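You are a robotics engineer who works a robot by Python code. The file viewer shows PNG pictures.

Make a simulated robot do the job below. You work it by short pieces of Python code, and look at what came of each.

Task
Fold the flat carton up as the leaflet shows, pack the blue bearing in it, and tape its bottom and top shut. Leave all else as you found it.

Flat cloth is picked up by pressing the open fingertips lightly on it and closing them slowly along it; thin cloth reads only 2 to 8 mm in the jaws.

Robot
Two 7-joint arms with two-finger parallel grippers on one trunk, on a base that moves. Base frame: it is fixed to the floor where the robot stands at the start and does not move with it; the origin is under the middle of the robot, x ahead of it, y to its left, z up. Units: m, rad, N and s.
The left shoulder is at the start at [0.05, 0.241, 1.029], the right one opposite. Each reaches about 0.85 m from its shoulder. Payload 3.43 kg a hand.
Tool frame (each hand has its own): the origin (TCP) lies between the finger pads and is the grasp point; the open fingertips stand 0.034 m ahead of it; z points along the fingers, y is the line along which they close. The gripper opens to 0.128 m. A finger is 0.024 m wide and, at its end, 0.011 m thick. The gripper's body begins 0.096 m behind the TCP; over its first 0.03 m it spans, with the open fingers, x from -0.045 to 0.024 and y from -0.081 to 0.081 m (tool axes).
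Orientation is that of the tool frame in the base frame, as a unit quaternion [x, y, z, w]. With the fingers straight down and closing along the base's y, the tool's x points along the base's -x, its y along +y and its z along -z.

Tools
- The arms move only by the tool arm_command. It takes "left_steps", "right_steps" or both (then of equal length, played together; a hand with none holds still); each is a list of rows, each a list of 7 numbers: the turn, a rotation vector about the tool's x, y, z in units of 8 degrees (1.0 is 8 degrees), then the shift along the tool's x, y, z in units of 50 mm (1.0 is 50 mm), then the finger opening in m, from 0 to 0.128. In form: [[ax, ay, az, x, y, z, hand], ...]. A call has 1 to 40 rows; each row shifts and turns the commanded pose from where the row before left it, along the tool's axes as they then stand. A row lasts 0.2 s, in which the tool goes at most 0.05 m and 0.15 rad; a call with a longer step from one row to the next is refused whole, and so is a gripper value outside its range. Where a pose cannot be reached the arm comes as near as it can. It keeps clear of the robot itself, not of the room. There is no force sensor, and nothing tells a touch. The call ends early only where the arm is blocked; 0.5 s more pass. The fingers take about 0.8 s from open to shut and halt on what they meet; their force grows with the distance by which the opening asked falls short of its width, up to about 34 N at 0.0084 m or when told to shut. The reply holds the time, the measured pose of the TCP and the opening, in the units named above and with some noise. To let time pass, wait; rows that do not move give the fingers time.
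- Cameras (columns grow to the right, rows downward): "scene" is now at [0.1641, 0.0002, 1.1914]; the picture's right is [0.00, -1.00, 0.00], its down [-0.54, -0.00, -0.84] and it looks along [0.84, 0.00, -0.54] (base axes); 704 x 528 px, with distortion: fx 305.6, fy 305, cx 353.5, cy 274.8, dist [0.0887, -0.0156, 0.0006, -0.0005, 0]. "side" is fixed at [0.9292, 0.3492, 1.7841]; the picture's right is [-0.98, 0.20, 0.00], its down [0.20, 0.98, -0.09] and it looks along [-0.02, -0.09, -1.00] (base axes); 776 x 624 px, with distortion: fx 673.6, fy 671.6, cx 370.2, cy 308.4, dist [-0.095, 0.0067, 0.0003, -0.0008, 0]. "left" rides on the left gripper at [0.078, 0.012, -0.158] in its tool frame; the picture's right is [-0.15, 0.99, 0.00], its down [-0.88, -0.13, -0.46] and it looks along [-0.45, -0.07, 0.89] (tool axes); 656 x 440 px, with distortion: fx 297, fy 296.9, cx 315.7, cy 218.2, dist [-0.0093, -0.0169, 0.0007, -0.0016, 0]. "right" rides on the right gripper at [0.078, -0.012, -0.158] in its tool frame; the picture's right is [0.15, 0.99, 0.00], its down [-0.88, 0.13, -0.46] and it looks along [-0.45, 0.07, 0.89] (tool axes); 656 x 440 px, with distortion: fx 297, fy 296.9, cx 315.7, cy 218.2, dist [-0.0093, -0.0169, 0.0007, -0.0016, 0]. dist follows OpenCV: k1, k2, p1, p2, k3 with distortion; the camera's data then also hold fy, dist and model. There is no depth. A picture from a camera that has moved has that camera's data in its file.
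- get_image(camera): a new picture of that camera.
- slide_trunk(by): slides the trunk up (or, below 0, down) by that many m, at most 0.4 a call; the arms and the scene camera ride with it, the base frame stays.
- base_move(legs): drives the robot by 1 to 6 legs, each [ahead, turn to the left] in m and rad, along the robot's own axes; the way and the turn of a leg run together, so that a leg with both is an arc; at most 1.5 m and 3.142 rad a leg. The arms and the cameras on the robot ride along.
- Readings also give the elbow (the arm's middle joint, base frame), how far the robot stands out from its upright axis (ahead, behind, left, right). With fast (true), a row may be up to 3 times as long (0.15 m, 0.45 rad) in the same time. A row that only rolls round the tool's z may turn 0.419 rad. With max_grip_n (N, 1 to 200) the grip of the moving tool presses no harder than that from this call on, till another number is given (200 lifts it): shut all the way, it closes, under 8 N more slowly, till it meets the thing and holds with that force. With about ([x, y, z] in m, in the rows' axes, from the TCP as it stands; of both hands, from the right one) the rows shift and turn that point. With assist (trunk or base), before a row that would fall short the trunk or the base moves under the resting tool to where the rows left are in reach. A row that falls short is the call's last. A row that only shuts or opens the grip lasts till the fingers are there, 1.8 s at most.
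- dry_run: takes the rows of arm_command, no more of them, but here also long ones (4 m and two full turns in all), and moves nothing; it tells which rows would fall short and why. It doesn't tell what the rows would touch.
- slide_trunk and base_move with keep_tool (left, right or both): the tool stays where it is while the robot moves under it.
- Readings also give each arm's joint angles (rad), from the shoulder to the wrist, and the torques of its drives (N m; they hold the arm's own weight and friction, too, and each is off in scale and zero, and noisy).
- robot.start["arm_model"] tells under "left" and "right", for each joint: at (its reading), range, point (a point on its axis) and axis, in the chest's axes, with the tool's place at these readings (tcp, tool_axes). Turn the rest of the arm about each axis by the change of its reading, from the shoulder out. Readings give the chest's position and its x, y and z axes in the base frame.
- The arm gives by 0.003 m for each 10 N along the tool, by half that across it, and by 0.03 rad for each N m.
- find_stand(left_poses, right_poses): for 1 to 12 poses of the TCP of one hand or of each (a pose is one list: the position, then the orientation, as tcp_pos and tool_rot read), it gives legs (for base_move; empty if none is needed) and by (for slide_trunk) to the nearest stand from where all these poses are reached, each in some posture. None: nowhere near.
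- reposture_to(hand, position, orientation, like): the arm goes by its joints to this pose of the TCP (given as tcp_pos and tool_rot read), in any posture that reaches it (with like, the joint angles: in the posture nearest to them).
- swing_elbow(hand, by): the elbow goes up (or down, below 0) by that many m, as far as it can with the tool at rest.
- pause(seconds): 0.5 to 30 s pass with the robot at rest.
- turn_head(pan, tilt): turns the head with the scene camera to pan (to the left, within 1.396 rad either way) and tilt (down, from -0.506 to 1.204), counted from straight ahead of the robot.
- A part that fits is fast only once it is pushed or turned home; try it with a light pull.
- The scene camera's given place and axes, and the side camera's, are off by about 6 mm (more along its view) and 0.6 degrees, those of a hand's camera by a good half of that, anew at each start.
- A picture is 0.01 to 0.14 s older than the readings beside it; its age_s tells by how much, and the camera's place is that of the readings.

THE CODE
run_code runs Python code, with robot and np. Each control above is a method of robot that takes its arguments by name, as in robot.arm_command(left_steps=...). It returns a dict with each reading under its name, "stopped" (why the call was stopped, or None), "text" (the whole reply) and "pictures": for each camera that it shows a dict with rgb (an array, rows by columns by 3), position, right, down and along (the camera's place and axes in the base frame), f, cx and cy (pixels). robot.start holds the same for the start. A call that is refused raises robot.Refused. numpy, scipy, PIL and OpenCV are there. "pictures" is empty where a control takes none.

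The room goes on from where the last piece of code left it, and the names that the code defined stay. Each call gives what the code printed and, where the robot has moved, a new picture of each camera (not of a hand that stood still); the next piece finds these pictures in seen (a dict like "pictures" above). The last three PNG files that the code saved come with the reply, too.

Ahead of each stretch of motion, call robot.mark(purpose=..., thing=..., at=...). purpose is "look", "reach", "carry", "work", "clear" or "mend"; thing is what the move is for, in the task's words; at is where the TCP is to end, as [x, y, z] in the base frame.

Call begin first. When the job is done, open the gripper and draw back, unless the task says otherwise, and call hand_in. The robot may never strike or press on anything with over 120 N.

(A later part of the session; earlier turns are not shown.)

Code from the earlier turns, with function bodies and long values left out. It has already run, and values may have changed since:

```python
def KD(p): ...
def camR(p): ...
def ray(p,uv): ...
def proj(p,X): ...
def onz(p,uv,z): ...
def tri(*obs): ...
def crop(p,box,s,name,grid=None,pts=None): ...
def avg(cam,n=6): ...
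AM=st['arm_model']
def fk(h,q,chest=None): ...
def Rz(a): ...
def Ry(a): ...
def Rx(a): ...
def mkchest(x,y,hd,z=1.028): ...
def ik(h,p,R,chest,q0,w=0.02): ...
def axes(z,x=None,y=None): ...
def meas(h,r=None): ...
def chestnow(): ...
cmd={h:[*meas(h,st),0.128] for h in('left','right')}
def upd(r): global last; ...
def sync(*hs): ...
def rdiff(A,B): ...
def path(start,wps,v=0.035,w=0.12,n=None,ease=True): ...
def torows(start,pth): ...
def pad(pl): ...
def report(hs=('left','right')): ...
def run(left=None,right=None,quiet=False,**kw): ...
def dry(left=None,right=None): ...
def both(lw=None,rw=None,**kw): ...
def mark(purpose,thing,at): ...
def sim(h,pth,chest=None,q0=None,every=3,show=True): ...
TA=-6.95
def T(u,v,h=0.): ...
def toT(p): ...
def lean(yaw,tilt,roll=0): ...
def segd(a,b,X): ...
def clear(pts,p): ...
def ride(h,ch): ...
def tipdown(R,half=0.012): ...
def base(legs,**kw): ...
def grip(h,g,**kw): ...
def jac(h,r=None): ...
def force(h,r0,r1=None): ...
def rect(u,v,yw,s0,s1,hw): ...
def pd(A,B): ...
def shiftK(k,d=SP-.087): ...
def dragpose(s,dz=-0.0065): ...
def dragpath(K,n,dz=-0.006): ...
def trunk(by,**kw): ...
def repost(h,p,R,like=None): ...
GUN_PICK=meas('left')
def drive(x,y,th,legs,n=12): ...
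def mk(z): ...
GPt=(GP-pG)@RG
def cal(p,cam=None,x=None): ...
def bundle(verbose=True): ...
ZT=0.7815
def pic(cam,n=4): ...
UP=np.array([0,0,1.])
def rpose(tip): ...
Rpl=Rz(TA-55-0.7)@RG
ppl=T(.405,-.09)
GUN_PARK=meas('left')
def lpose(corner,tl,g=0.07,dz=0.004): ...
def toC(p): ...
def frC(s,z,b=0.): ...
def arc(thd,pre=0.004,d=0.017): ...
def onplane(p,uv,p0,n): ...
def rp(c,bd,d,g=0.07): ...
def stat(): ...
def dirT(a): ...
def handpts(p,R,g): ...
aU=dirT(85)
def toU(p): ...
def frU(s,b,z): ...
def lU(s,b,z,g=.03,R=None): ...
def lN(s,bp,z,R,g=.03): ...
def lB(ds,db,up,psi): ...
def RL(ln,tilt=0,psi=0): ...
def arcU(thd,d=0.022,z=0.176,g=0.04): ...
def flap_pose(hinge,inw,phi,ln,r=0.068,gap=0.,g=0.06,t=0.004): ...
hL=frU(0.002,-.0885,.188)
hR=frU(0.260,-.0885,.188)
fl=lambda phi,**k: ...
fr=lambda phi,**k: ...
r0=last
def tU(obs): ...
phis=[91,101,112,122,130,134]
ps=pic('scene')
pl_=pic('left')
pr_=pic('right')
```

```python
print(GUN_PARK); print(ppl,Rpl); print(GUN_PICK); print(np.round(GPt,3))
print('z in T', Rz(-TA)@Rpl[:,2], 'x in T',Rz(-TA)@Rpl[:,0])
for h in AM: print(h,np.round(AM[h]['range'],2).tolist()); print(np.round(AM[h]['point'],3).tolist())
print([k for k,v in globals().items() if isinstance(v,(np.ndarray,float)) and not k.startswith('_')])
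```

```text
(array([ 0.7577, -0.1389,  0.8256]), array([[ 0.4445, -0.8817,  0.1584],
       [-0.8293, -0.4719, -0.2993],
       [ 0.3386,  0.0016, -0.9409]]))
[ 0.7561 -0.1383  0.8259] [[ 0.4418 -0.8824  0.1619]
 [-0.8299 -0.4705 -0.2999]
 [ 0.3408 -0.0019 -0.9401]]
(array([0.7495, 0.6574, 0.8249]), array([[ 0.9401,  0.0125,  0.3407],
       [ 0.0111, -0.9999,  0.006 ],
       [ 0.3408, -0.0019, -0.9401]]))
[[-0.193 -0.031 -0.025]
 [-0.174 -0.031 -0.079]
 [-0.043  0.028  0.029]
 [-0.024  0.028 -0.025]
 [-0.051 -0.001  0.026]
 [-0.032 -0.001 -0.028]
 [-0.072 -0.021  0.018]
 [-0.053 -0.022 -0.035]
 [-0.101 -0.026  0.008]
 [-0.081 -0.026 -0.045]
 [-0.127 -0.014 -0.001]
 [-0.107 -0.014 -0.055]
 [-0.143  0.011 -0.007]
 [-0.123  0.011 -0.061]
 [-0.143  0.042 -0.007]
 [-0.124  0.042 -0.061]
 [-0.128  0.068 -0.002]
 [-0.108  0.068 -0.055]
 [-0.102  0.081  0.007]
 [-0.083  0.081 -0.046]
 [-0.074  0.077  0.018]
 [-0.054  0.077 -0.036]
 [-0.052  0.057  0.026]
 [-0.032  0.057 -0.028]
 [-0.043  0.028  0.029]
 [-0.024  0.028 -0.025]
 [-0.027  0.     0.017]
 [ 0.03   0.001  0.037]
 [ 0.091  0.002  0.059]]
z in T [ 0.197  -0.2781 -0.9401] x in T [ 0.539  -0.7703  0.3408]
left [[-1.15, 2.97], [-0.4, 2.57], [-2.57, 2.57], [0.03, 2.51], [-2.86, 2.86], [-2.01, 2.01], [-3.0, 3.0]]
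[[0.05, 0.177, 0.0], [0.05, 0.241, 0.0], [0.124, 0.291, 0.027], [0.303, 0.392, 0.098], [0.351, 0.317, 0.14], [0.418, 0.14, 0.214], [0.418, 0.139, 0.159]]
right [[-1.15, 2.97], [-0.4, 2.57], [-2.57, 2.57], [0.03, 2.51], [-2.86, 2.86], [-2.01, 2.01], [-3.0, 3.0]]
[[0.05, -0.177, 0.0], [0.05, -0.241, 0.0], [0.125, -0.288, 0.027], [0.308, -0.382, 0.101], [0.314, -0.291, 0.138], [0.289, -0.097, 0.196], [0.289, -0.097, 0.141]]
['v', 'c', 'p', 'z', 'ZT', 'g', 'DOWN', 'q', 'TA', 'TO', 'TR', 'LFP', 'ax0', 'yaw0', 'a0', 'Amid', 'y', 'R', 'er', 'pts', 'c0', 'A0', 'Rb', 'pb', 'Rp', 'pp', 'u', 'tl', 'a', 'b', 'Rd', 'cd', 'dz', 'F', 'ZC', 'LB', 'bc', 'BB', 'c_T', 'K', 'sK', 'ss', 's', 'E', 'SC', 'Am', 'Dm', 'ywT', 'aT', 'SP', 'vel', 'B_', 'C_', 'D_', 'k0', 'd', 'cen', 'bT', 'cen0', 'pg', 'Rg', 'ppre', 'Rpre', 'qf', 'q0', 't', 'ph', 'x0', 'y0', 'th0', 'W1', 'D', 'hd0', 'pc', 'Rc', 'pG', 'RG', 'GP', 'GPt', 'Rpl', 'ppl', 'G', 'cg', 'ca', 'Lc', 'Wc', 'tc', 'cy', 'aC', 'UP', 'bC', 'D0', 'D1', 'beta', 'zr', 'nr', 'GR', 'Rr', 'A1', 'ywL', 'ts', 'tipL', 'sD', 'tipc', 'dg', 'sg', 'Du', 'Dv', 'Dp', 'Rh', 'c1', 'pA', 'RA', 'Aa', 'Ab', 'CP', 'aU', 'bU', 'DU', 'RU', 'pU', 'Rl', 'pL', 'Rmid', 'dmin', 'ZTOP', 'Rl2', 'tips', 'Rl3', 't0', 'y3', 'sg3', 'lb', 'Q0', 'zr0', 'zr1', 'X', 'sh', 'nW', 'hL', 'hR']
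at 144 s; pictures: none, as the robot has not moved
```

```python
def gunpose(c,al,d,lam=20,g=0.):
    """TCP pose for roller centre c (mid tape), handle al degrees above travel direction d"""
    a=np.radians(al); e1=d*np.cos(a)+UP*np.sin(a); e2=-d*np.sin(a)+UP*np.cos(a); e3=np.cross(e1,e2); l=np.radians(lam)
    return [c+e1*GE[0]+e2*GE[1]-e3*GE[2],axes(e3*np.cos(l)+e1*np.sin(l),y=e2),g]
GE=np.array([.195,.031,.013])
def stroke(C,d,top,a=.1325,r=.011,dn=.055):
    P=lambda x,z:C+d*x+UP*z
    return [(P(-a-r,top-dn),95),(P(-a-r,top-.02),92),(P(-a-r,top),85),(P(-a-r*.7,top+r*.7),70),(P(-a,top+r),58),(P(-a+.05,top+r),48),(P(0,top+r),45),(P(a-.04,top+r),45),(P(a,top+r),42),(P(a+r,top),35),(P(a+r,top-dn),32),(P(a+r,top-dn),58)]
def tryit(uc,vc,psi,lam,cz,q0=None,bx=0,show=False):
    ch=(chestnow()[0]*np.array([1,1,0])+UP*cz+chestnow()[1][:,0]*bx,chestnow()[1]); d=dirT(psi)
    q=np.array(q0 if q0 is not None else [1.0,1.0,-1.1,2.0,-1.3,1.3,-.7]); out=[]
    for c,al in stroke(T(uc,vc,0),d,.196):
        p,R,_=gunpose(c,al,d,lam); q,e,er=ik('left',p,R,ch,q,w=.005); pts=fk('left',q,ch)[2]
        wr=ch[1].T@(pts[5]-ch[0]); out.append((e,np.linalg.norm(pts[5]-pts[1]),wr[0],clear(pts,p),q))
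        if show: print(al,np.round(q,2),'e %.3f'%e,'sw %.3f'%out[-1][1],'wrist',np.round(wr,2),'elbow',np.round(toT(pts[3]),2),'lf',out[-1][3])
    o=np.array([x[:4] for x in out]); Q=np.array([x[4] for x in out])
    return 'err %.3f sw %.2f..%.2f wx %.2f lf %.3f q4max %.2f q6 %.2f..%.2f'%(o[:,0].max(),o[:,1].min(),o[:,1].max(),o[:,2].min(),o[:,3].min(),Q[:,3].max(),Q[:,5].min(),Q[:,5].max())
for lam in(20,30):
  for cz in(1.19,1.08):
    for uc,vc,psi in[(.22,-.29,0),(.22,-.29,10),(.19,-.29,10),(.17,-.25,10),(.17,-.25,0),(.17,-.25,20)]:
        print(lam,cz,uc,vc,psi,tryit(uc,vc,psi,lam,cz))
print(tryit(.19,-.27,10,25,1.15,show=True))
```

```text
20 1.19 0.22 -0.29 0 err 0.018 sw 0.26..0.61 wx 0.27 lf 0.148 q4max 2.41 q6 0.59..1.32
20 1.19 0.22 -0.29 10 err 0.006 sw 0.24..0.61 wx 0.23 lf 0.116 q4max 2.48 q6 0.16..1.21
20 1.19 0.19 -0.29 10 err 0.017 sw 0.24..0.59 wx 0.21 lf 0.108 q4max 2.48 q6 0.13..0.93
20 1.19 0.17 -0.25 10 err 0.023 sw 0.24..0.57 wx 0.20 lf 0.083 q4max 2.48 q6 0.30..0.93
20 1.19 0.17 -0.25 0 err 0.006 sw 0.24..0.61 wx 0.22 lf 0.107 q4max 2.48 q6 0.53..1.30
20 1.19 0.17 -0.25 20 err 0.035 sw 0.24..0.53 wx 0.18 lf 0.058 q4max 2.48 q6 0.08..0.69
20 1.08 0.22 -0.29 0 err 0.009 sw 0.24..0.61 wx 0.28 lf 0.117 q4max 2.48 q6 0.32..1.23
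20 1.08 0.22 -0.29 10 err 0.020 sw 0.24..0.59 wx 0.28 lf 0.097 q4max 2.48 q6 -0.02..0.91
20 1.08 0.19 -0.29 10 err 0.033 sw 0.24..0.56 wx 0.27 lf 0.093 q4max 2.48 q6 -0.06..0.77
20 1.08 0.17 -0.25 10 err 0.041 sw 0.24..0.55 wx 0.27 lf 0.069 q4max 2.48 q6 0.16..0.78
20 1.08 0.17 -0.25 0 err 0.023 sw 0.24..0.59 wx 0.27 lf 0.089 q4max 2.48 q6 0.42..1.05
20 1.08 0.17 -0.25 20 err 0.055 sw 0.24..0.51 wx 0.26 lf 0.049 q4max 2.48 q6 -0.10..0.55
30 1.19 0.22 -0.29 0 err 0.008 sw 0.27..0.61 wx 0.27 lf 0.162 q4max 2.36 q6 0.48..1.19
30 1.19 0.22 -0.29 10 err 0.000 sw 0.24..0.59 wx 0.24 lf 0.146 q4max 2.46 q6 0.20..0.94
30 1.19 0.19 -0.29 10 err 0.007 sw 0.24..0.56 wx 0.21 lf 0.120 q4max 2.48 q6 0.11..0.86
30 1.19 0.17 -0.25 10 err 0.015 sw 0.24..0.55 wx 0.19 lf 0.093 q4max 2.48 q6 0.25..1.05
30 1.19 0.17 -0.25 0 err 0.001 sw 0.24..0.58 wx 0.22 lf 0.133 q4max 2.48 q6 0.52..1.24
30 1.19 0.17 -0.25 20 err 0.023 sw 0.24..0.51 wx 0.16 lf 0.082 q4max 2.48 q6 0.02..0.66
30 1.08 0.22 -0.29 0 err 0.002 sw 0.24..0.60 wx 0.27 lf 0.125 q4max 2.48 q6 0.19..0.98
30 1.08 0.22 -0.29 10 err 0.015 sw 0.24..0.56 wx 0.26 lf 0.105 q4max 2.48 q6 -0.15..0.68
30 1.08 0.19 -0.29 10 err 0.028 sw 0.24..0.53 wx 0.25 lf 0.101 q4max 2.48 q6 -0.12..0.59
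30 1.08 0.17 -0.25 10 err 0.037 sw 0.24..0.52 wx 0.26 lf 0.079 q4max 2.48 q6 -0.01..0.65
30 1.08 0.17 -0.25 0 err 0.022 sw 0.24..0.56 wx 0.26 lf 0.096 q4max 2.48 q6 0.26..0.83
30 1.08 0.17 -0.25 20 err 0.047 sw 0.24..0.48 wx 0.23 lf 0.070 q4max 2.48 q6 -0.25..0.45
95 [-0.04  0.92 -0.58  2.48 -0.25  0.56 -2.13] e 0.013 sw 0.235 wrist [ 0.23  0.24 -0.15] elbow [-0.18  0.16  0.17] lf 0.269
92 [ 0.27  1.02 -0.74  2.48  0.08  0.51 -2.25] e 0.021 sw 0.235 wrist [ 0.25  0.24 -0.12] elbow [-0.13  0.18  0.2 ] lf 0.252
85 [ 0.39  1.04 -0.73  2.48  0.2   0.43 -2.12] e 0.021 sw 0.235 wrist [ 0.27  0.24 -0.09] elbow [-0.11  0.18  0.22] lf 0.246
70 [ 0.4   1.04 -0.63  2.48  0.27  0.25 -1.85] e 0.011 sw 0.235 wrist [ 0.27  0.25 -0.07] elbow [-0.11  0.18  0.22] lf 0.246
58 [ 0.42  1.04 -0.61  2.48  0.39  0.09 -1.73] e 0.000 sw 0.237 wrist [ 0.28  0.25 -0.06] elbow [-0.11  0.18  0.22] lf 0.245
48 [ 0.68  1.03 -0.82  2.24  0.43  0.16 -1.55] e 0.000 sw 0.302 wrist [ 0.34  0.26 -0.07] elbow [-0.07  0.18  0.24] lf 0.202
45 [ 0.98  0.95 -1.06  1.9   0.35  0.32 -1.34] e 0.000 sw 0.388 wrist [ 0.43  0.27 -0.07] elbow [-0.02  0.17  0.27] lf 0.149
45 [ 1.18  0.79 -1.21  1.47  0.26  0.53 -1.18] e 0.000 sw 0.479 wrist [ 0.52  0.29 -0.07] elbow [0.03 0.13 0.29] lf 0.107
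42 [ 1.26  0.68 -1.28  1.22  0.23  0.64 -1.08] e 0.000 sw 0.523 wrist [ 0.57  0.29 -0.07] elbow [0.05 0.1  0.3 ] lf 0.097
35 [ 1.29  0.61 -1.34  1.06  0.23  0.7  -0.97] e 0.000 sw 0.547 wrist [ 0.59  0.3  -0.09] elbow [0.07 0.09 0.3 ] lf 0.095
32 [ 1.2   0.54 -1.34  0.92  0.24  0.78 -1.01] e 0.000 sw 0.564 wrist [ 0.59  0.3  -0.15] elbow [0.07 0.07 0.27] lf 0.098
58 [ 1.08  0.67 -1.16  1.24  0.19  0.78 -1.43] e 0.000 sw 0.520 wrist [ 0.55  0.29 -0.13] elbow [0.04 0.1  0.26] lf 0.097
err 0.021 sw 0.24..0.56 wx 0.23 lf 0.095 q4max 2.48 q6 0.09..0.78
at 144 s; pictures: none, as the robot has not moved
```

```python
print(tryit(.21,-.29,5,30,1.19,show=True))
CB=T(.21,-.29,0); PSI=5
yA=np.degrees(np.arctan2(aU[1],aU[0]))-0.8
RPn=lean(yA,20,180)
pPn=frU(.131,.002,.270)
lw=[fl(110,gap=.002),fl(80,gap=.008),[T(.235,-.125,.345),lean(TA+PSI-90,30,180),.1]]
rw=[fr(110,gap=.002),fr(80,gap=.008),[frU(.185,-.06,.325),lean(yA,24,180),.055],[frU(.135,.002,.340),RPn,.05]]
pl=dict(left=path(cmd['left'],lw,v=.03),right=path(cmd['right'],rw,v=.03))
print(len(pl['left']),len(pl['right']))
for p,R,g in pl['right']:
    H=np.array([toU(x) for x in handpts(p,R,g)]); m=(H[:,2]<.29)&(H[:,0]<.265)
    print(np.round(toU(p),3), 'max b of hand below flap top',np.round(H[m,1].max(),3) if m.any() else None, np.round(H[m,1].min(),3) if m.any() else None)
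dry(**pl)
# the turn
def turnbox(t):
    ang=(TA+PSI-yA)*t; c0_=frU(.131,-.0885,0); c=c0_+(CB-c0_)*t
    return [c+Rz(ang)@(pPn-c0_),Rz(ang)@RPn,0.]
o=sim('right',pl['right']+[turnbox(t) for t in np.linspace(0,1,8)],every=2)
```

```text
95 [-0.28  0.42 -0.27  2.34 -0.84  0.96 -1.59] e 0.000 sw 0.274 wrist [ 0.24  0.23 -0.19] elbow [-0.25  0.04  0.13] lf 0.284
92 [-0.2   0.46 -0.27  2.42 -0.86  0.82 -1.42] e 0.000 sw 0.252 wrist [ 0.25  0.23 -0.16] elbow [-0.22  0.05  0.13] lf 0.291
85 [-0.09  0.51 -0.29  2.44 -0.86  0.67 -1.23] e 0.000 sw 0.246 wrist [ 0.26  0.23 -0.13] elbow [-0.19  0.06  0.13] lf 0.288
70 [ 0.06  0.6  -0.36  2.39 -0.83  0.47 -0.97] e 0.000 sw 0.262 wrist [ 0.28  0.23 -0.12] elbow [-0.15  0.09  0.15] lf 0.266
58 [ 0.18  0.67 -0.44  2.31 -0.78  0.34 -0.79] e 0.000 sw 0.283 wrist [ 0.31  0.23 -0.12] elbow [-0.13  0.11  0.17] lf 0.245
48 [ 0.38  0.66 -0.52  2.08 -0.73  0.34 -0.64] e 0.000 sw 0.344 wrist [ 0.37  0.24 -0.12] elbow [-0.08  0.1   0.18] lf 0.206
45 [ 0.58  0.54 -0.55  1.73 -0.7   0.49 -0.62] e 0.000 sw 0.426 wrist [ 0.46  0.24 -0.13] elbow [-0.02  0.07  0.19] lf 0.169
45 [ 0.8   0.37 -0.55  1.27 -0.67  0.71 -0.71] e 0.000 sw 0.515 wrist [ 0.55  0.25 -0.13] elbow [0.04 0.03 0.22] lf 0.154
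42 [ 0.94  0.28 -0.55  0.97 -0.66  0.82 -0.73] e 0.000 sw 0.558 wrist [ 0.59  0.25 -0.13] elbow [0.07 0.   0.24] lf 0.156
35 [ 1.01  0.23 -0.57  0.77 -0.66  0.87 -0.7 ] e 0.000 sw 0.581 wrist [ 0.61  0.25 -0.14] elbow [ 0.08 -0.02  0.26] lf 0.161
32 [ 1.02  0.15 -0.55  0.5  -0.63  1.01 -0.83] e 0.000 sw 0.601 wrist [ 0.62  0.25 -0.2 ] elbow [ 0.09 -0.04  0.26] lf 0.175
58 [ 0.83  0.22 -0.44  0.93 -0.64  1.03 -1.12] e 0.000 sw 0.564 wrist [ 0.58  0.25 -0.19] elbow [ 0.05 -0.02  0.22] lf 0.167
err 0.000 sw 0.25..0.60 wx 0.24 lf 0.154 q4max 2.44 q6 0.34..1.03
8 10
[ 0.214 -0.091  0.192] max b of hand below flap top -0.009 -0.17
[ 0.209 -0.091  0.215] max b of hand below flap top -0.048 -0.134
[ 0.214 -0.091  0.243] max b of hand below flap top -0.048 -0.133
[ 0.211 -0.088  0.272] max b of hand below flap top -0.047 -0.129
[ 0.201 -0.078  0.301] max b of hand below flap top -0.038 -0.117
[ 0.189 -0.064  0.321] max b of hand below flap top -0.025 -0.103
[ 0.176 -0.049  0.331] max b of hand below flap top None None
[ 0.159 -0.028  0.337] max b of hand below flap top None None
[ 0.142 -0.007  0.34 ] max b of hand below flap top None None
[0.135 0.002 0.34 ] max b of hand below flap top None None
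dry 10 rows: every row is in reach
0 [ 1.28  0.68 -1.31  2.1  -1.66  1.23 -0.13] err 0.000 0.00 elbow [ 0.35 -0.74  1.13] wrist [ 0.46 -0.46  1.18]
2 [ 1.38  0.66 -1.24  2.1  -1.55  1.31 -0.1 ] err 0.000 0.00 elbow [ 0.36 -0.74  1.15] wrist [ 0.46 -0.46  1.23]
4 [ 1.53  0.55 -1.2   1.97 -1.44  1.45 -0.03] err 0.000 0.00 elbow [ 0.39 -0.71  1.19] wrist [ 0.47 -0.44  1.29]
6 [ 1.63  0.41 -1.21  1.76 -1.42  1.53 -0.05] err 0.000 0.00 elbow [ 0.41 -0.67  1.22] wrist [ 0.5  -0.41  1.33]
8 [ 1.68  0.24 -1.24  1.47 -1.43  1.58 -0.17] err 0.000 0.00 elbow [ 0.42 -0.62  1.24] wrist [ 0.55 -0.37  1.34]
10 [ 1.57  0.23 -1.32  1.48 -1.52  1.47 -0.19] err 0.000 0.00 elbow [ 0.43 -0.62  1.2 ] wrist [ 0.57 -0.36  1.27]
12 [ 1.58  0.38 -1.34  1.68 -1.62  1.46  0.25] err 0.000 0.00 elbow [ 0.41 -0.66  1.2 ] wrist [ 0.53 -0.4   1.27]
14 [ 1.6   0.47 -1.36  1.84 -1.71  1.52  0.72] err 0.000 0.00 elbow [ 0.4  -0.69  1.21] wrist [ 0.5  -0.41  1.27]
16 [ 1.63  0.5  -1.38  1.96 -1.76  1.63  1.19] err 0.000 0.00 elbow [ 0.4  -0.69  1.22] wrist [ 0.47 -0.41  1.27]
17 [ 1.64  0.48 -1.39  2.   -1.77  1.7   1.42] err 0.000 0.00 elbow [ 0.4  -0.69  1.22] wrist [ 0.46 -0.4   1.27]
at 144 s; pictures: scene, side
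```

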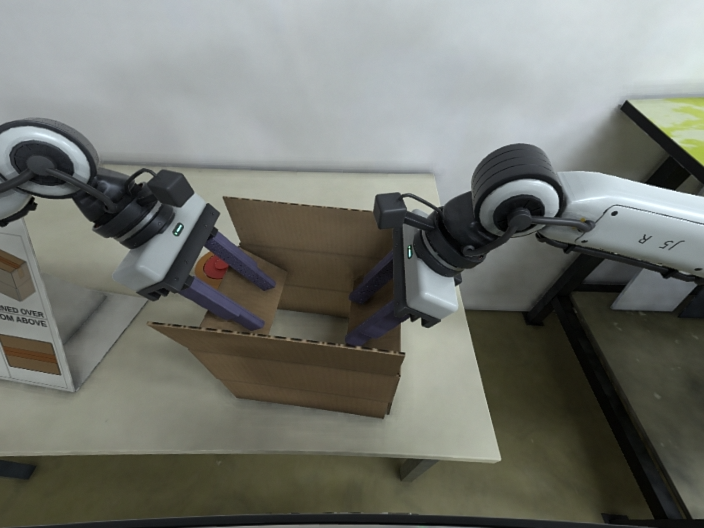

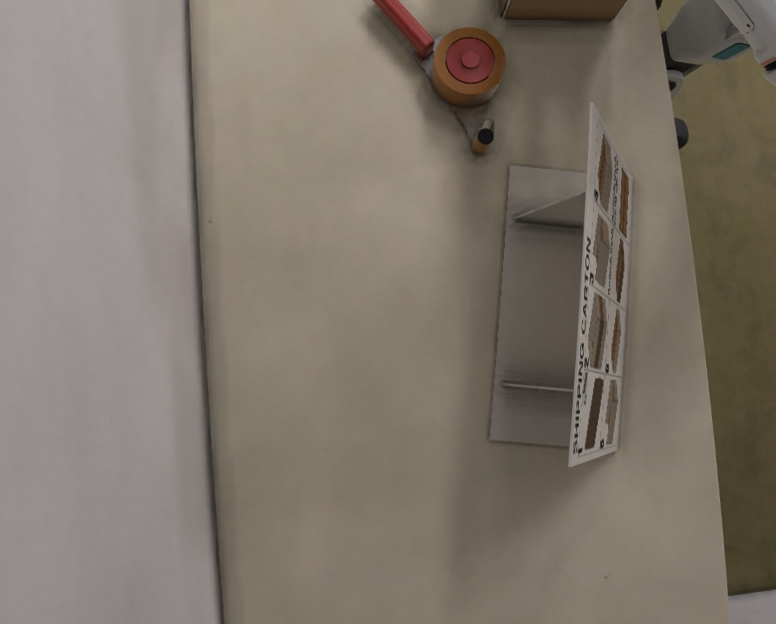

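```python
lw=[fl(110,gap=.002),fl(80,gap=.008),[frU(.02,-.08,.305),lean(TA+PSI-94,30,180),.065],[T(.225,-.095,.335),lean(TA+PSI-90,30,180),.1]]
pl=both(lw,rw,v=.03)
for p,R,g in pl['left']:
    H=np.array([toU(x) for x in handpts(p,R,g)]); m=(H[:,2]<.295)&(H[:,0]>-.01)
    print(np.round(toU(p),3), np.round(H[m,1].max(),3) if m.any() else None, np.round(H[m,1].min(),3) if m.any() else None)
assert dry(**pl)
mark("reach","far long flap of the carton, to turn the carton",pPn)
run(**pl)
ps=pic('scene'); pl_=pic('left'); pr_=pic('right')
crop(ps,(130,160,430,430),4,'s.png',grid=20); crop(pl_,(0,0,656,440),1.6,'l.png',grid=40); crop(pr_,(0,0,656,440),1.6,'r.png',grid=40)
```

```text
[ 0.048 -0.086  0.191] -0.007 -0.168
[ 0.053 -0.086  0.21 ] -0.043 -0.13
[ 0.051 -0.086  0.234] -0.044 -0.129
[ 0.045 -0.086  0.257] -0.043 -0.129
[ 0.036 -0.084  0.281] -0.04 -0.128
[ 0.023 -0.081  0.301] -0.035 -0.125
[ 0.01  -0.074  0.315] -0.023 -0.121
[-0.005 -0.06   0.326] -0.006 -0.113
[-0.02  -0.045  0.333] None None
[-0.027 -0.037  0.335] None None
dry 10 rows: every row is in reach
t 146.3 chest [0.1008, -0.2954, 1.194]
left p [ 0.5762 -0.1204  1.1155] err mm [-0.7  1.1 -1. ] rot err [-0.   0.  -0.5] open 0.0996 
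   q [1.492, 1.004, -1.054, 1.709, -1.176, 1.642, -0.719] elbow [0.3795, 0.1763, 1.1914] tau [8.32, 1.08, 6.07, -0.73, 0.37, -0.33, 0.0]
right p [ 0.5823 -0.2861  1.1213] err mm [ 0.3  1.9 -0.2] rot err [-0.1  0.3 -0.1] open 0.0549 
   q [1.693, 0.204, -1.262, 1.4, -1.428, 1.581, -0.201] elbow [0.4297, -0.6098, 1.2361] tau [10.66, -0.13, 8.08, 0.12, 0.32, -0.52, -0.11]
at 146 s; pictures: scene, right, left, side, s.png, l.png, r.png
```

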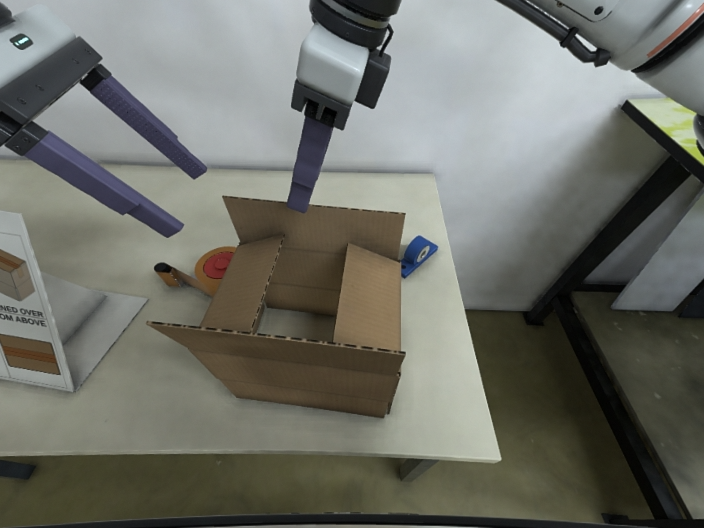

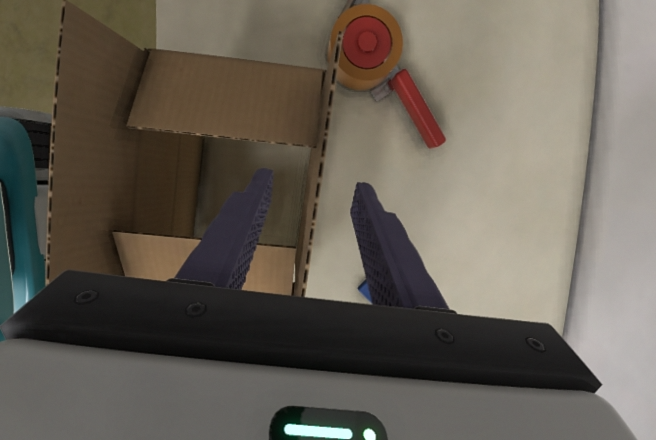

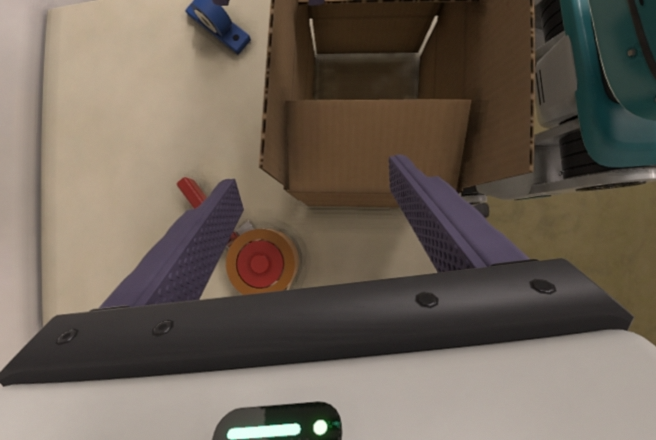

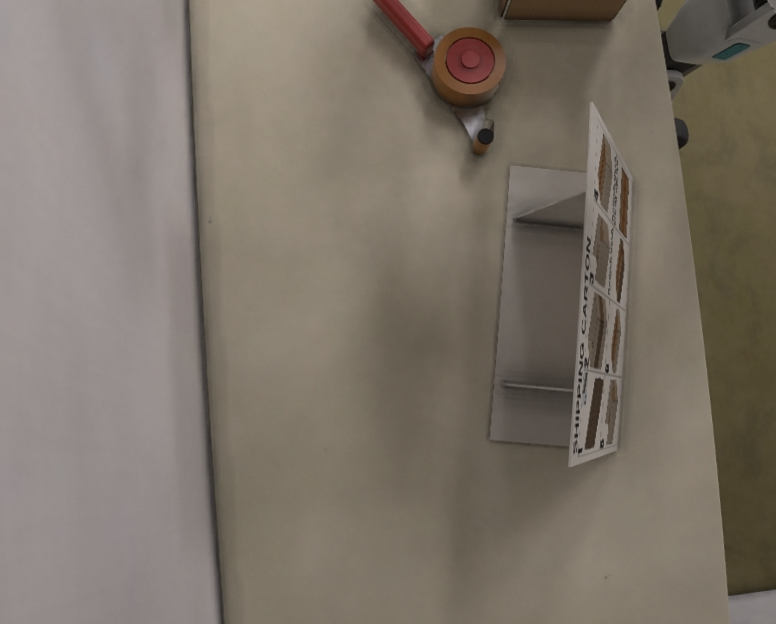

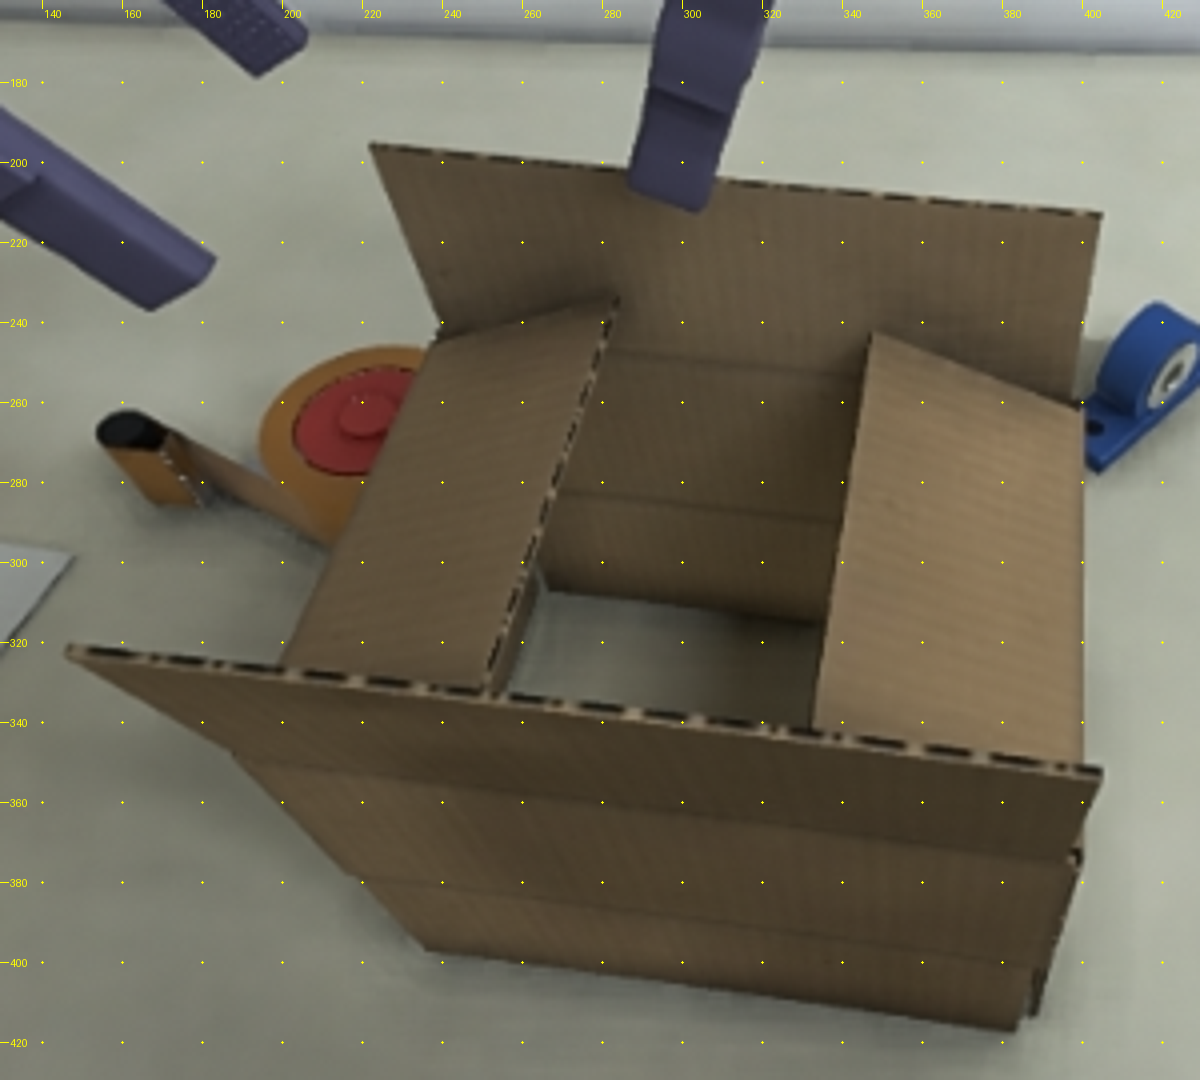

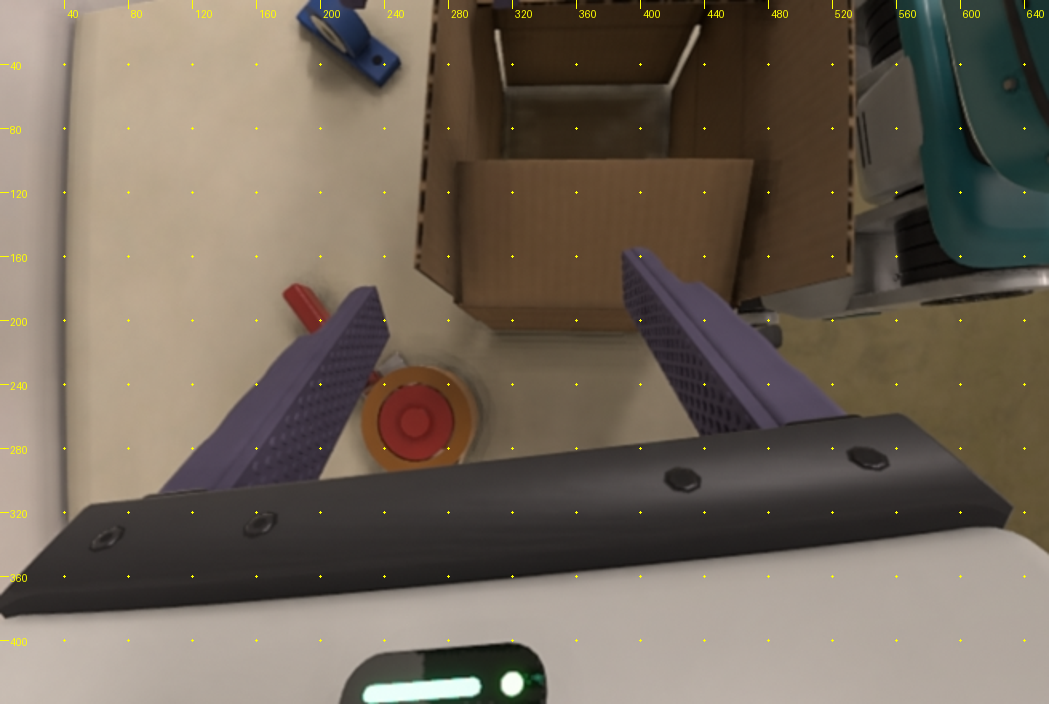

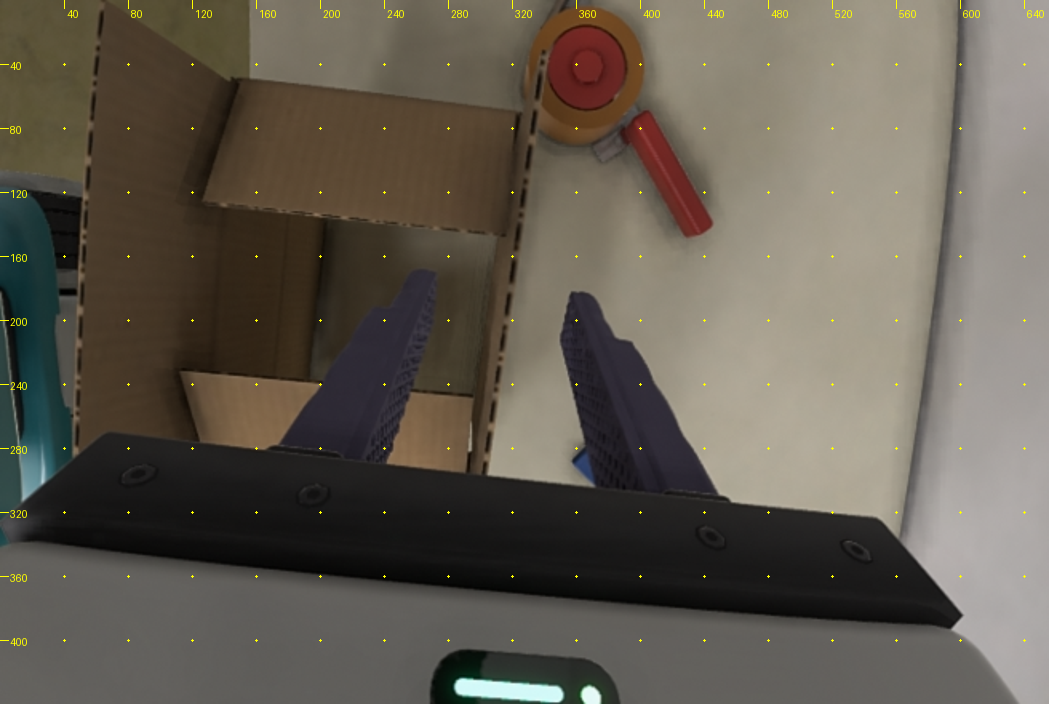

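```python
print('Lfar',tU([(ps,(284,234)),(pl_,(286,100)),(pr_,(316,147))]))
print('Lnear',tU([(pl_,(470.5,99.5)),(pr_,(127,125.5))]))
print('Rfar',tU([(ps,(347.5,242.5)),(pr_,(295,248))]))
print('Rnear',toU(onz(pr_,(112,232),ZT+.235)))
print('farL top',tU([(ps,(222,195.5)),(pl_,(260,167)),(pr_,(340,31))]))
print('nearL top',tU([(ps,(146,322)),(pl_,(532,170)),(pr_,(64,1))]))
print('hinge far L',tU([(ps,(238.5,243)),(pl_,(284,188)),(pr_,(324,70))]))
print('hinge near L',tU([(pl_,(460,189)),(pr_,(146,49))]))
crop(pl_,(240,60,560,230),3.6,'l.png',grid=20); crop(pr_,(40,0,380,290),3.4,'r.png',grid=20)
```

```text
Lfar (array([0.0814, 0.0025, 0.2244]), [0.002, 0.0023, 0.0013])
Lnear (array([ 0.0834, -0.1692,  0.2296]), [0.0006, 0.0006])
Rfar (array([ 0.1793, -0.0056,  0.2242]), [0.0004, 0.0004])
Rnear [ 0.1811 -0.1745  0.235 ]
farL top (array([0.0033, 0.0085, 0.2823]), [0.0021, 0.0025, 0.0013])
nearL top (array([ 0.0068, -0.1924,  0.2811]), [0.0008, 0.0017, 0.0019])
hinge far L (array([-0.0002,  0.0048,  0.1918]), [0.0018, 0.0035, 0.0021])
hinge near L (array([ 0.0045, -0.1734,  0.198 ]), [0.0006, 0.0006])
at 146 s; pictures: l.png, r.png
```

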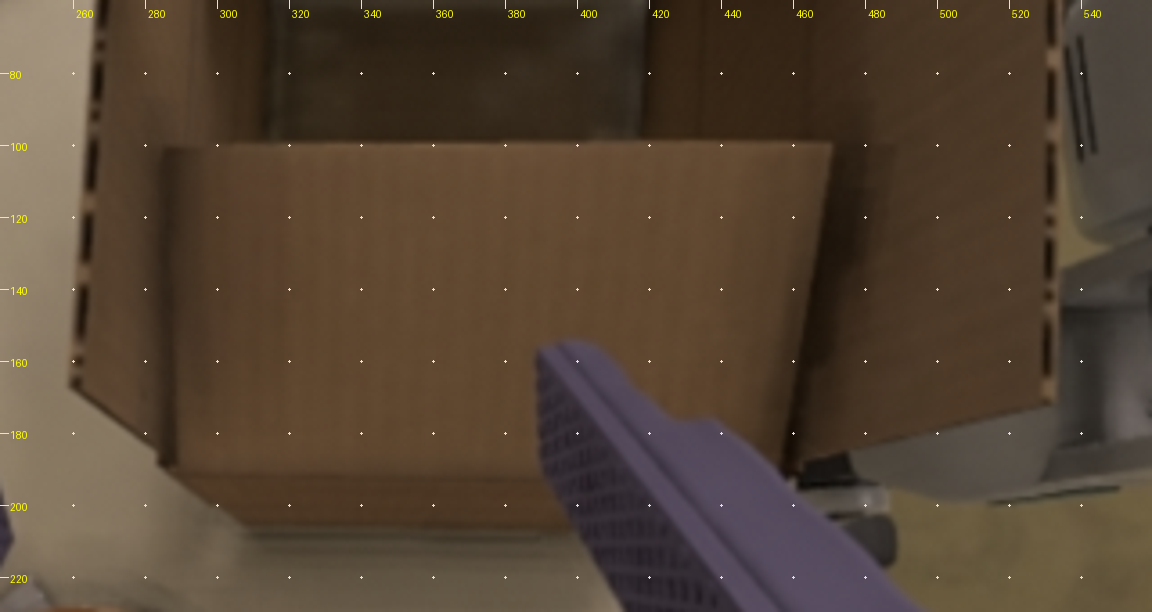

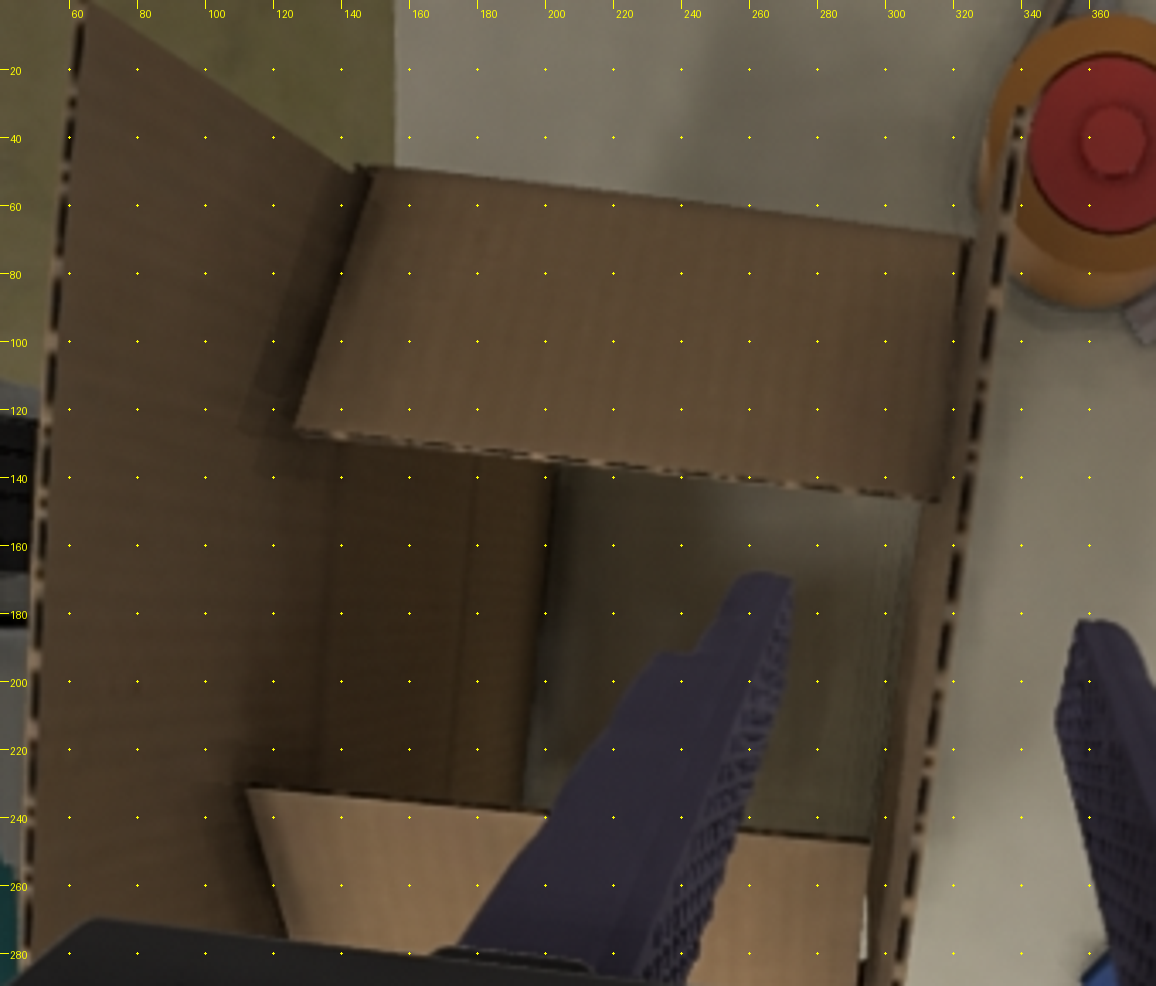

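```python
e1_=toU(onz(pr_,(340,31),ZT+.283)); e2_=toU(onz(pr_,(303,295),ZT+.283)); print(e1_,e2_)
e3_=toU(onz(ps,(222,195.5),ZT+.283)); e4_=toU(onz(ps,(404.5,213),ZT+.283)); print(e3_,e4_)
bm=np.interp(.131,[e1_[0],e2_[0]],[e1_[1],e2_[1]]); dyaw=np.degrees((e2_[1]-e1_[1])/(e2_[0]-e1_[0])); print(bm,dyaw)
yA=np.degrees(np.arctan2(aU[1],aU[0]))+dyaw; RPn=lean(yA,20,180); pPn=frU(.131,bm-.001,.268)
c0_=frU(.131,-.087,0)
def turnbox(t,h):
    ang=(TA+PSI-yA)*t; c=c0_+(CB-c0_)*t
    return [c+Rz(ang)@(pPn-c0_)+UP*h,Rz(ang)@RPn,0.]
run(right=path(cmd['right'],[[pPn,RPn,.03]],v=.03))
grip('right',0.)
```

```text
[0.0023 0.0083 0.283 ] [0.2036 0.005  0.283 ]
[0.0044 0.0045 0.283 ] [0.2554 0.0003 0.283 ]
0.006201074399557886 -0.945096883641878
t 147.3 chest [0.1007, -0.2953, 1.194]
right p [ 0.5853 -0.2829  1.0497] err mm [-0.6  1.9  0.2] rot err [-0.1  0.3  0.1] open 0.0299 
   q [1.576, 0.229, -1.333, 1.466, -1.517, 1.471, -0.199] elbow [0.4303, -0.6184, 1.1966] tau [10.29, -0.12, 8.51, 0.82, 0.14, -0.64, -0.08]
t 148.0 chest [0.1008, -0.2954, 1.194]
right p [ 0.5852 -0.2829  1.0496] err mm [-0.7  1.9  0.1] rot err [-0.2  0.2 -0. ] open 0.0028 
   q [1.576, 0.229, -1.333, 1.468, -1.517, 1.471, -0.197] elbow [0.4303, -0.6184, 1.1966] tau [10.77, 0.15, 8.55, 0.79, 0.09, -0.64, -0.05]
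at 148 s; pictures: scene, right, side
```

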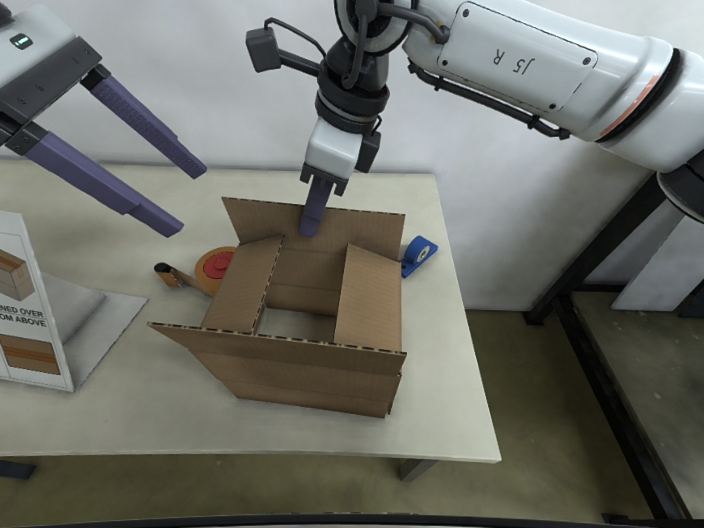

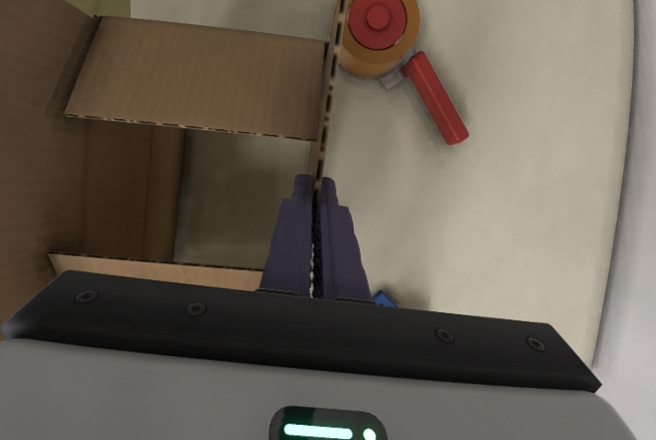

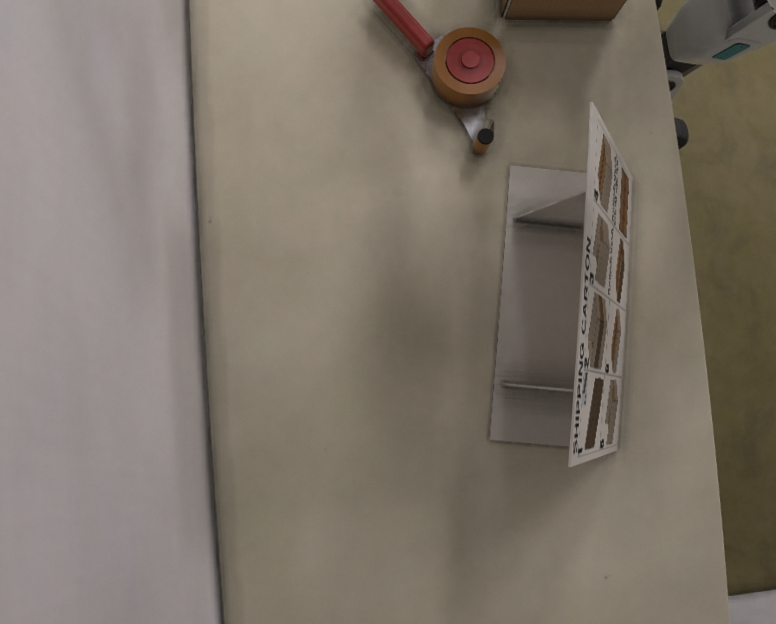

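```python
top=np.array([frU(s,b,.284) for s in np.linspace(0,.26,14) for b in(.006,-.198)])
HL=handpts(*cmd['left'])
def turnbox(t,h):
    ang=(TA+PSI-yA)*t; tc_=min(1,t*1.6); tc_=tc_*(2-tc_); c=c0_+(CB-c0_)*tc_
    return [c+Rz(ang)@(pPn-c0_)+UP*h,Rz(ang)@RPn,0.]
ts=[0,.04,.15,.3,.5,.7,.88,.98,1]; hs=[.006,.015,.02,.02,.02,.02,.018,.01,0]
for t,h in zip(ts,hs):
    p,R,_=turnbox(t,h); X=p+(top-pPn)@(R@RPn.T).T; print(t,round(pd(X,HL),3),np.round(toT(p),3),'umin',round(min(toT(x)[0] for x in X),3))
pr=path(cmd['right'],[turnbox(t,h) for t,h in zip(ts,hs)],v=.02,w=.1)
print(len(pr)); ok=dry(right=pr)
```

```text
0 0.03 [ 0.254 -0.256  0.274] umin 0.04
0.04 0.023 [ 0.259 -0.266  0.283] umin 0.04
0.15 0.051 [ 0.27  -0.292  0.288] umin 0.039
0.3 0.008 [ 0.278 -0.323  0.288] umin 0.038
0.5 0.031 [ 0.274 -0.353  0.288] umin 0.038
0.7 0.022 [ 0.256 -0.37   0.288] umin 0.043
0.88 0.036 [ 0.235 -0.379  0.286] umin 0.056
0.98 0.052 [ 0.222 -0.381  0.278] umin 0.068
1 0.057 [ 0.22  -0.382  0.268] umin 0.07
17
dry 17 rows: every row is in reach
at 148 s; pictures: scene, side
```

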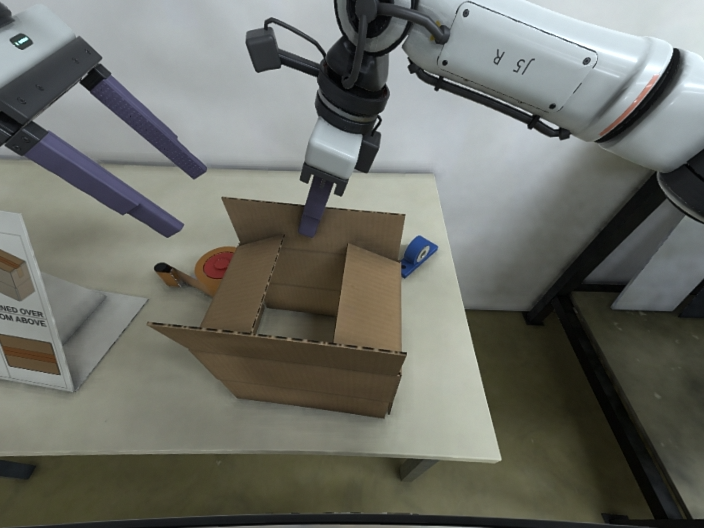

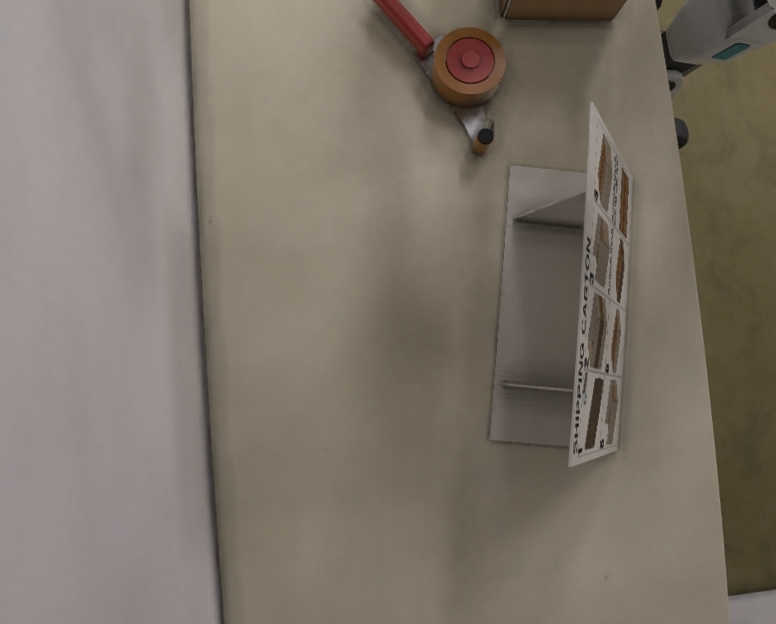

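```python
cT=toT(c0_)
cs=[(0,0,0,.006),(.03,0,.012,.015),(.12,.003,.038,.02),(.28,.012,.06,.02),(.5,.026,.066,.02),(.7,.038,.06,.02),(.88,.046,.05,.018),(.98,.21-cT[0],cT[1]+.29,.01),(1,.21-cT[0],cT[1]+.29,0)]
def tb(t,du,dv,h):
    ang=(TA+PSI-yA)*t; c=T(cT[0]+du,cT[1]-dv,0)
    return [c+Rz(ang)@(pPn-c0_)+UP*h,Rz(ang)@RPn,0.]
pr=path(cmd['right'],[tb(*x) for x in cs],v=.02,w=.1)
bot=np.array([frU(s,b,0) for s in(0,.13,.26) for b in(.006,-.182)])
BRG=np.array([T(.406+a*np.cos(np.radians(-43))-b*np.sin(np.radians(-43)),-.455+a*np.sin(np.radians(-43))+b*np.cos(np.radians(-43)),.02) for a in np.linspace(-.0625,.0625,6) for b in(-.019,.019)])
print([ (round(pd(p+(top-pPn)@(R@RPn.T).T,HL),3),round(pd(p+(bot-pPn)@(R@RPn.T).T,BRG),3)) for p,R,_ in pr])
assert min(pd(p+(top-pPn)@(R@RPn.T).T,HL) for p,R,_ in pr)>.018
assert dry(right=pr)
mark("carry","carton, turned so that its seam runs away from the robot",pr[-1][0])
run(right=pr)
ps=pic('scene'); pl_=pic('left'); pr_=pic('right')
crop(ps,(180,130,520,450),3.6,'s.png',grid=20); crop(pl_,(0,0,656,440),1.6,'l.png',grid=40); crop(pr_,(0,0,656,440),1.6,'r.png',grid=40)
```

```text
[(np.float64(0.029), np.float64(0.113)), (np.float64(0.031), np.float64(0.113)), (np.float64(0.046), np.float64(0.118)), (np.float64(0.067), np.float64(0.127)), (np.float64(0.055), np.float64(0.132)), (np.float64(0.036), np.float64(0.119)), (np.float64(0.018), np.float64(0.112)), (np.float64(0.017), np.float64(0.107)), (np.float64(0.034), np.float64(0.104)), (np.float64(0.046), np.float64(0.102)), (np.float64(0.054), np.float64(0.087)), (np.float64(0.039), np.float64(0.074)), (np.float64(0.033), np.float64(0.062)), (np.float64(0.038), np.float64(0.051)), (np.float64(0.046), np.float64(0.044)), (np.float64(0.053), np.float64(0.041)), (np.float64(0.057),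 np.float64(0.043))]
Traceback (most recent call last):
  File "code78", line 11, in <module>
    assert min(pd(p+(top-pPn)@(R@RPn.T).T,HL) for p,R,_ in pr)>.018
           ^^^^^^^^^^^^^^^^^^^^^^^^^^^^^^^^^^^^^^^^^^^^^^^^^^^^^^^^
AssertionError
at 148 s; pictures: none, as the robot has not moved
```

```python
mark("carry","carton, turned so that its seam runs away from the robot",pr[-1][0])
run(right=pr)
ps=pic('scene'); pl_=pic('left'); pr_=pic('right')
crop(ps,(180,130,520,450),3.6,'s.png',grid=20); crop(pl_,(0,0,656,440),1.6,'l.png',grid=40); crop(pr_,(0,0,656,440),1.6,'r.png',grid=40)
```

```text
t 151.9 chest [0.1023, -0.2939, 1.1938]
right p [ 0.5358 -0.4033  1.0488] err mm [-0.9  2.2 -0.7] rot err [0.1 0.2 0.1] open 0.0028 
   q [1.682, 0.487, -1.426, 1.998, -1.744, 1.663, 1.428] elbow [0.3986, -0.6892, 1.2278] tau [8.87, -0.22, 8.11, -0.44, -0.66, -0.18, -0.01]
at 152 s; pictures: scene, right, side, s.png, l.png, r.png
```

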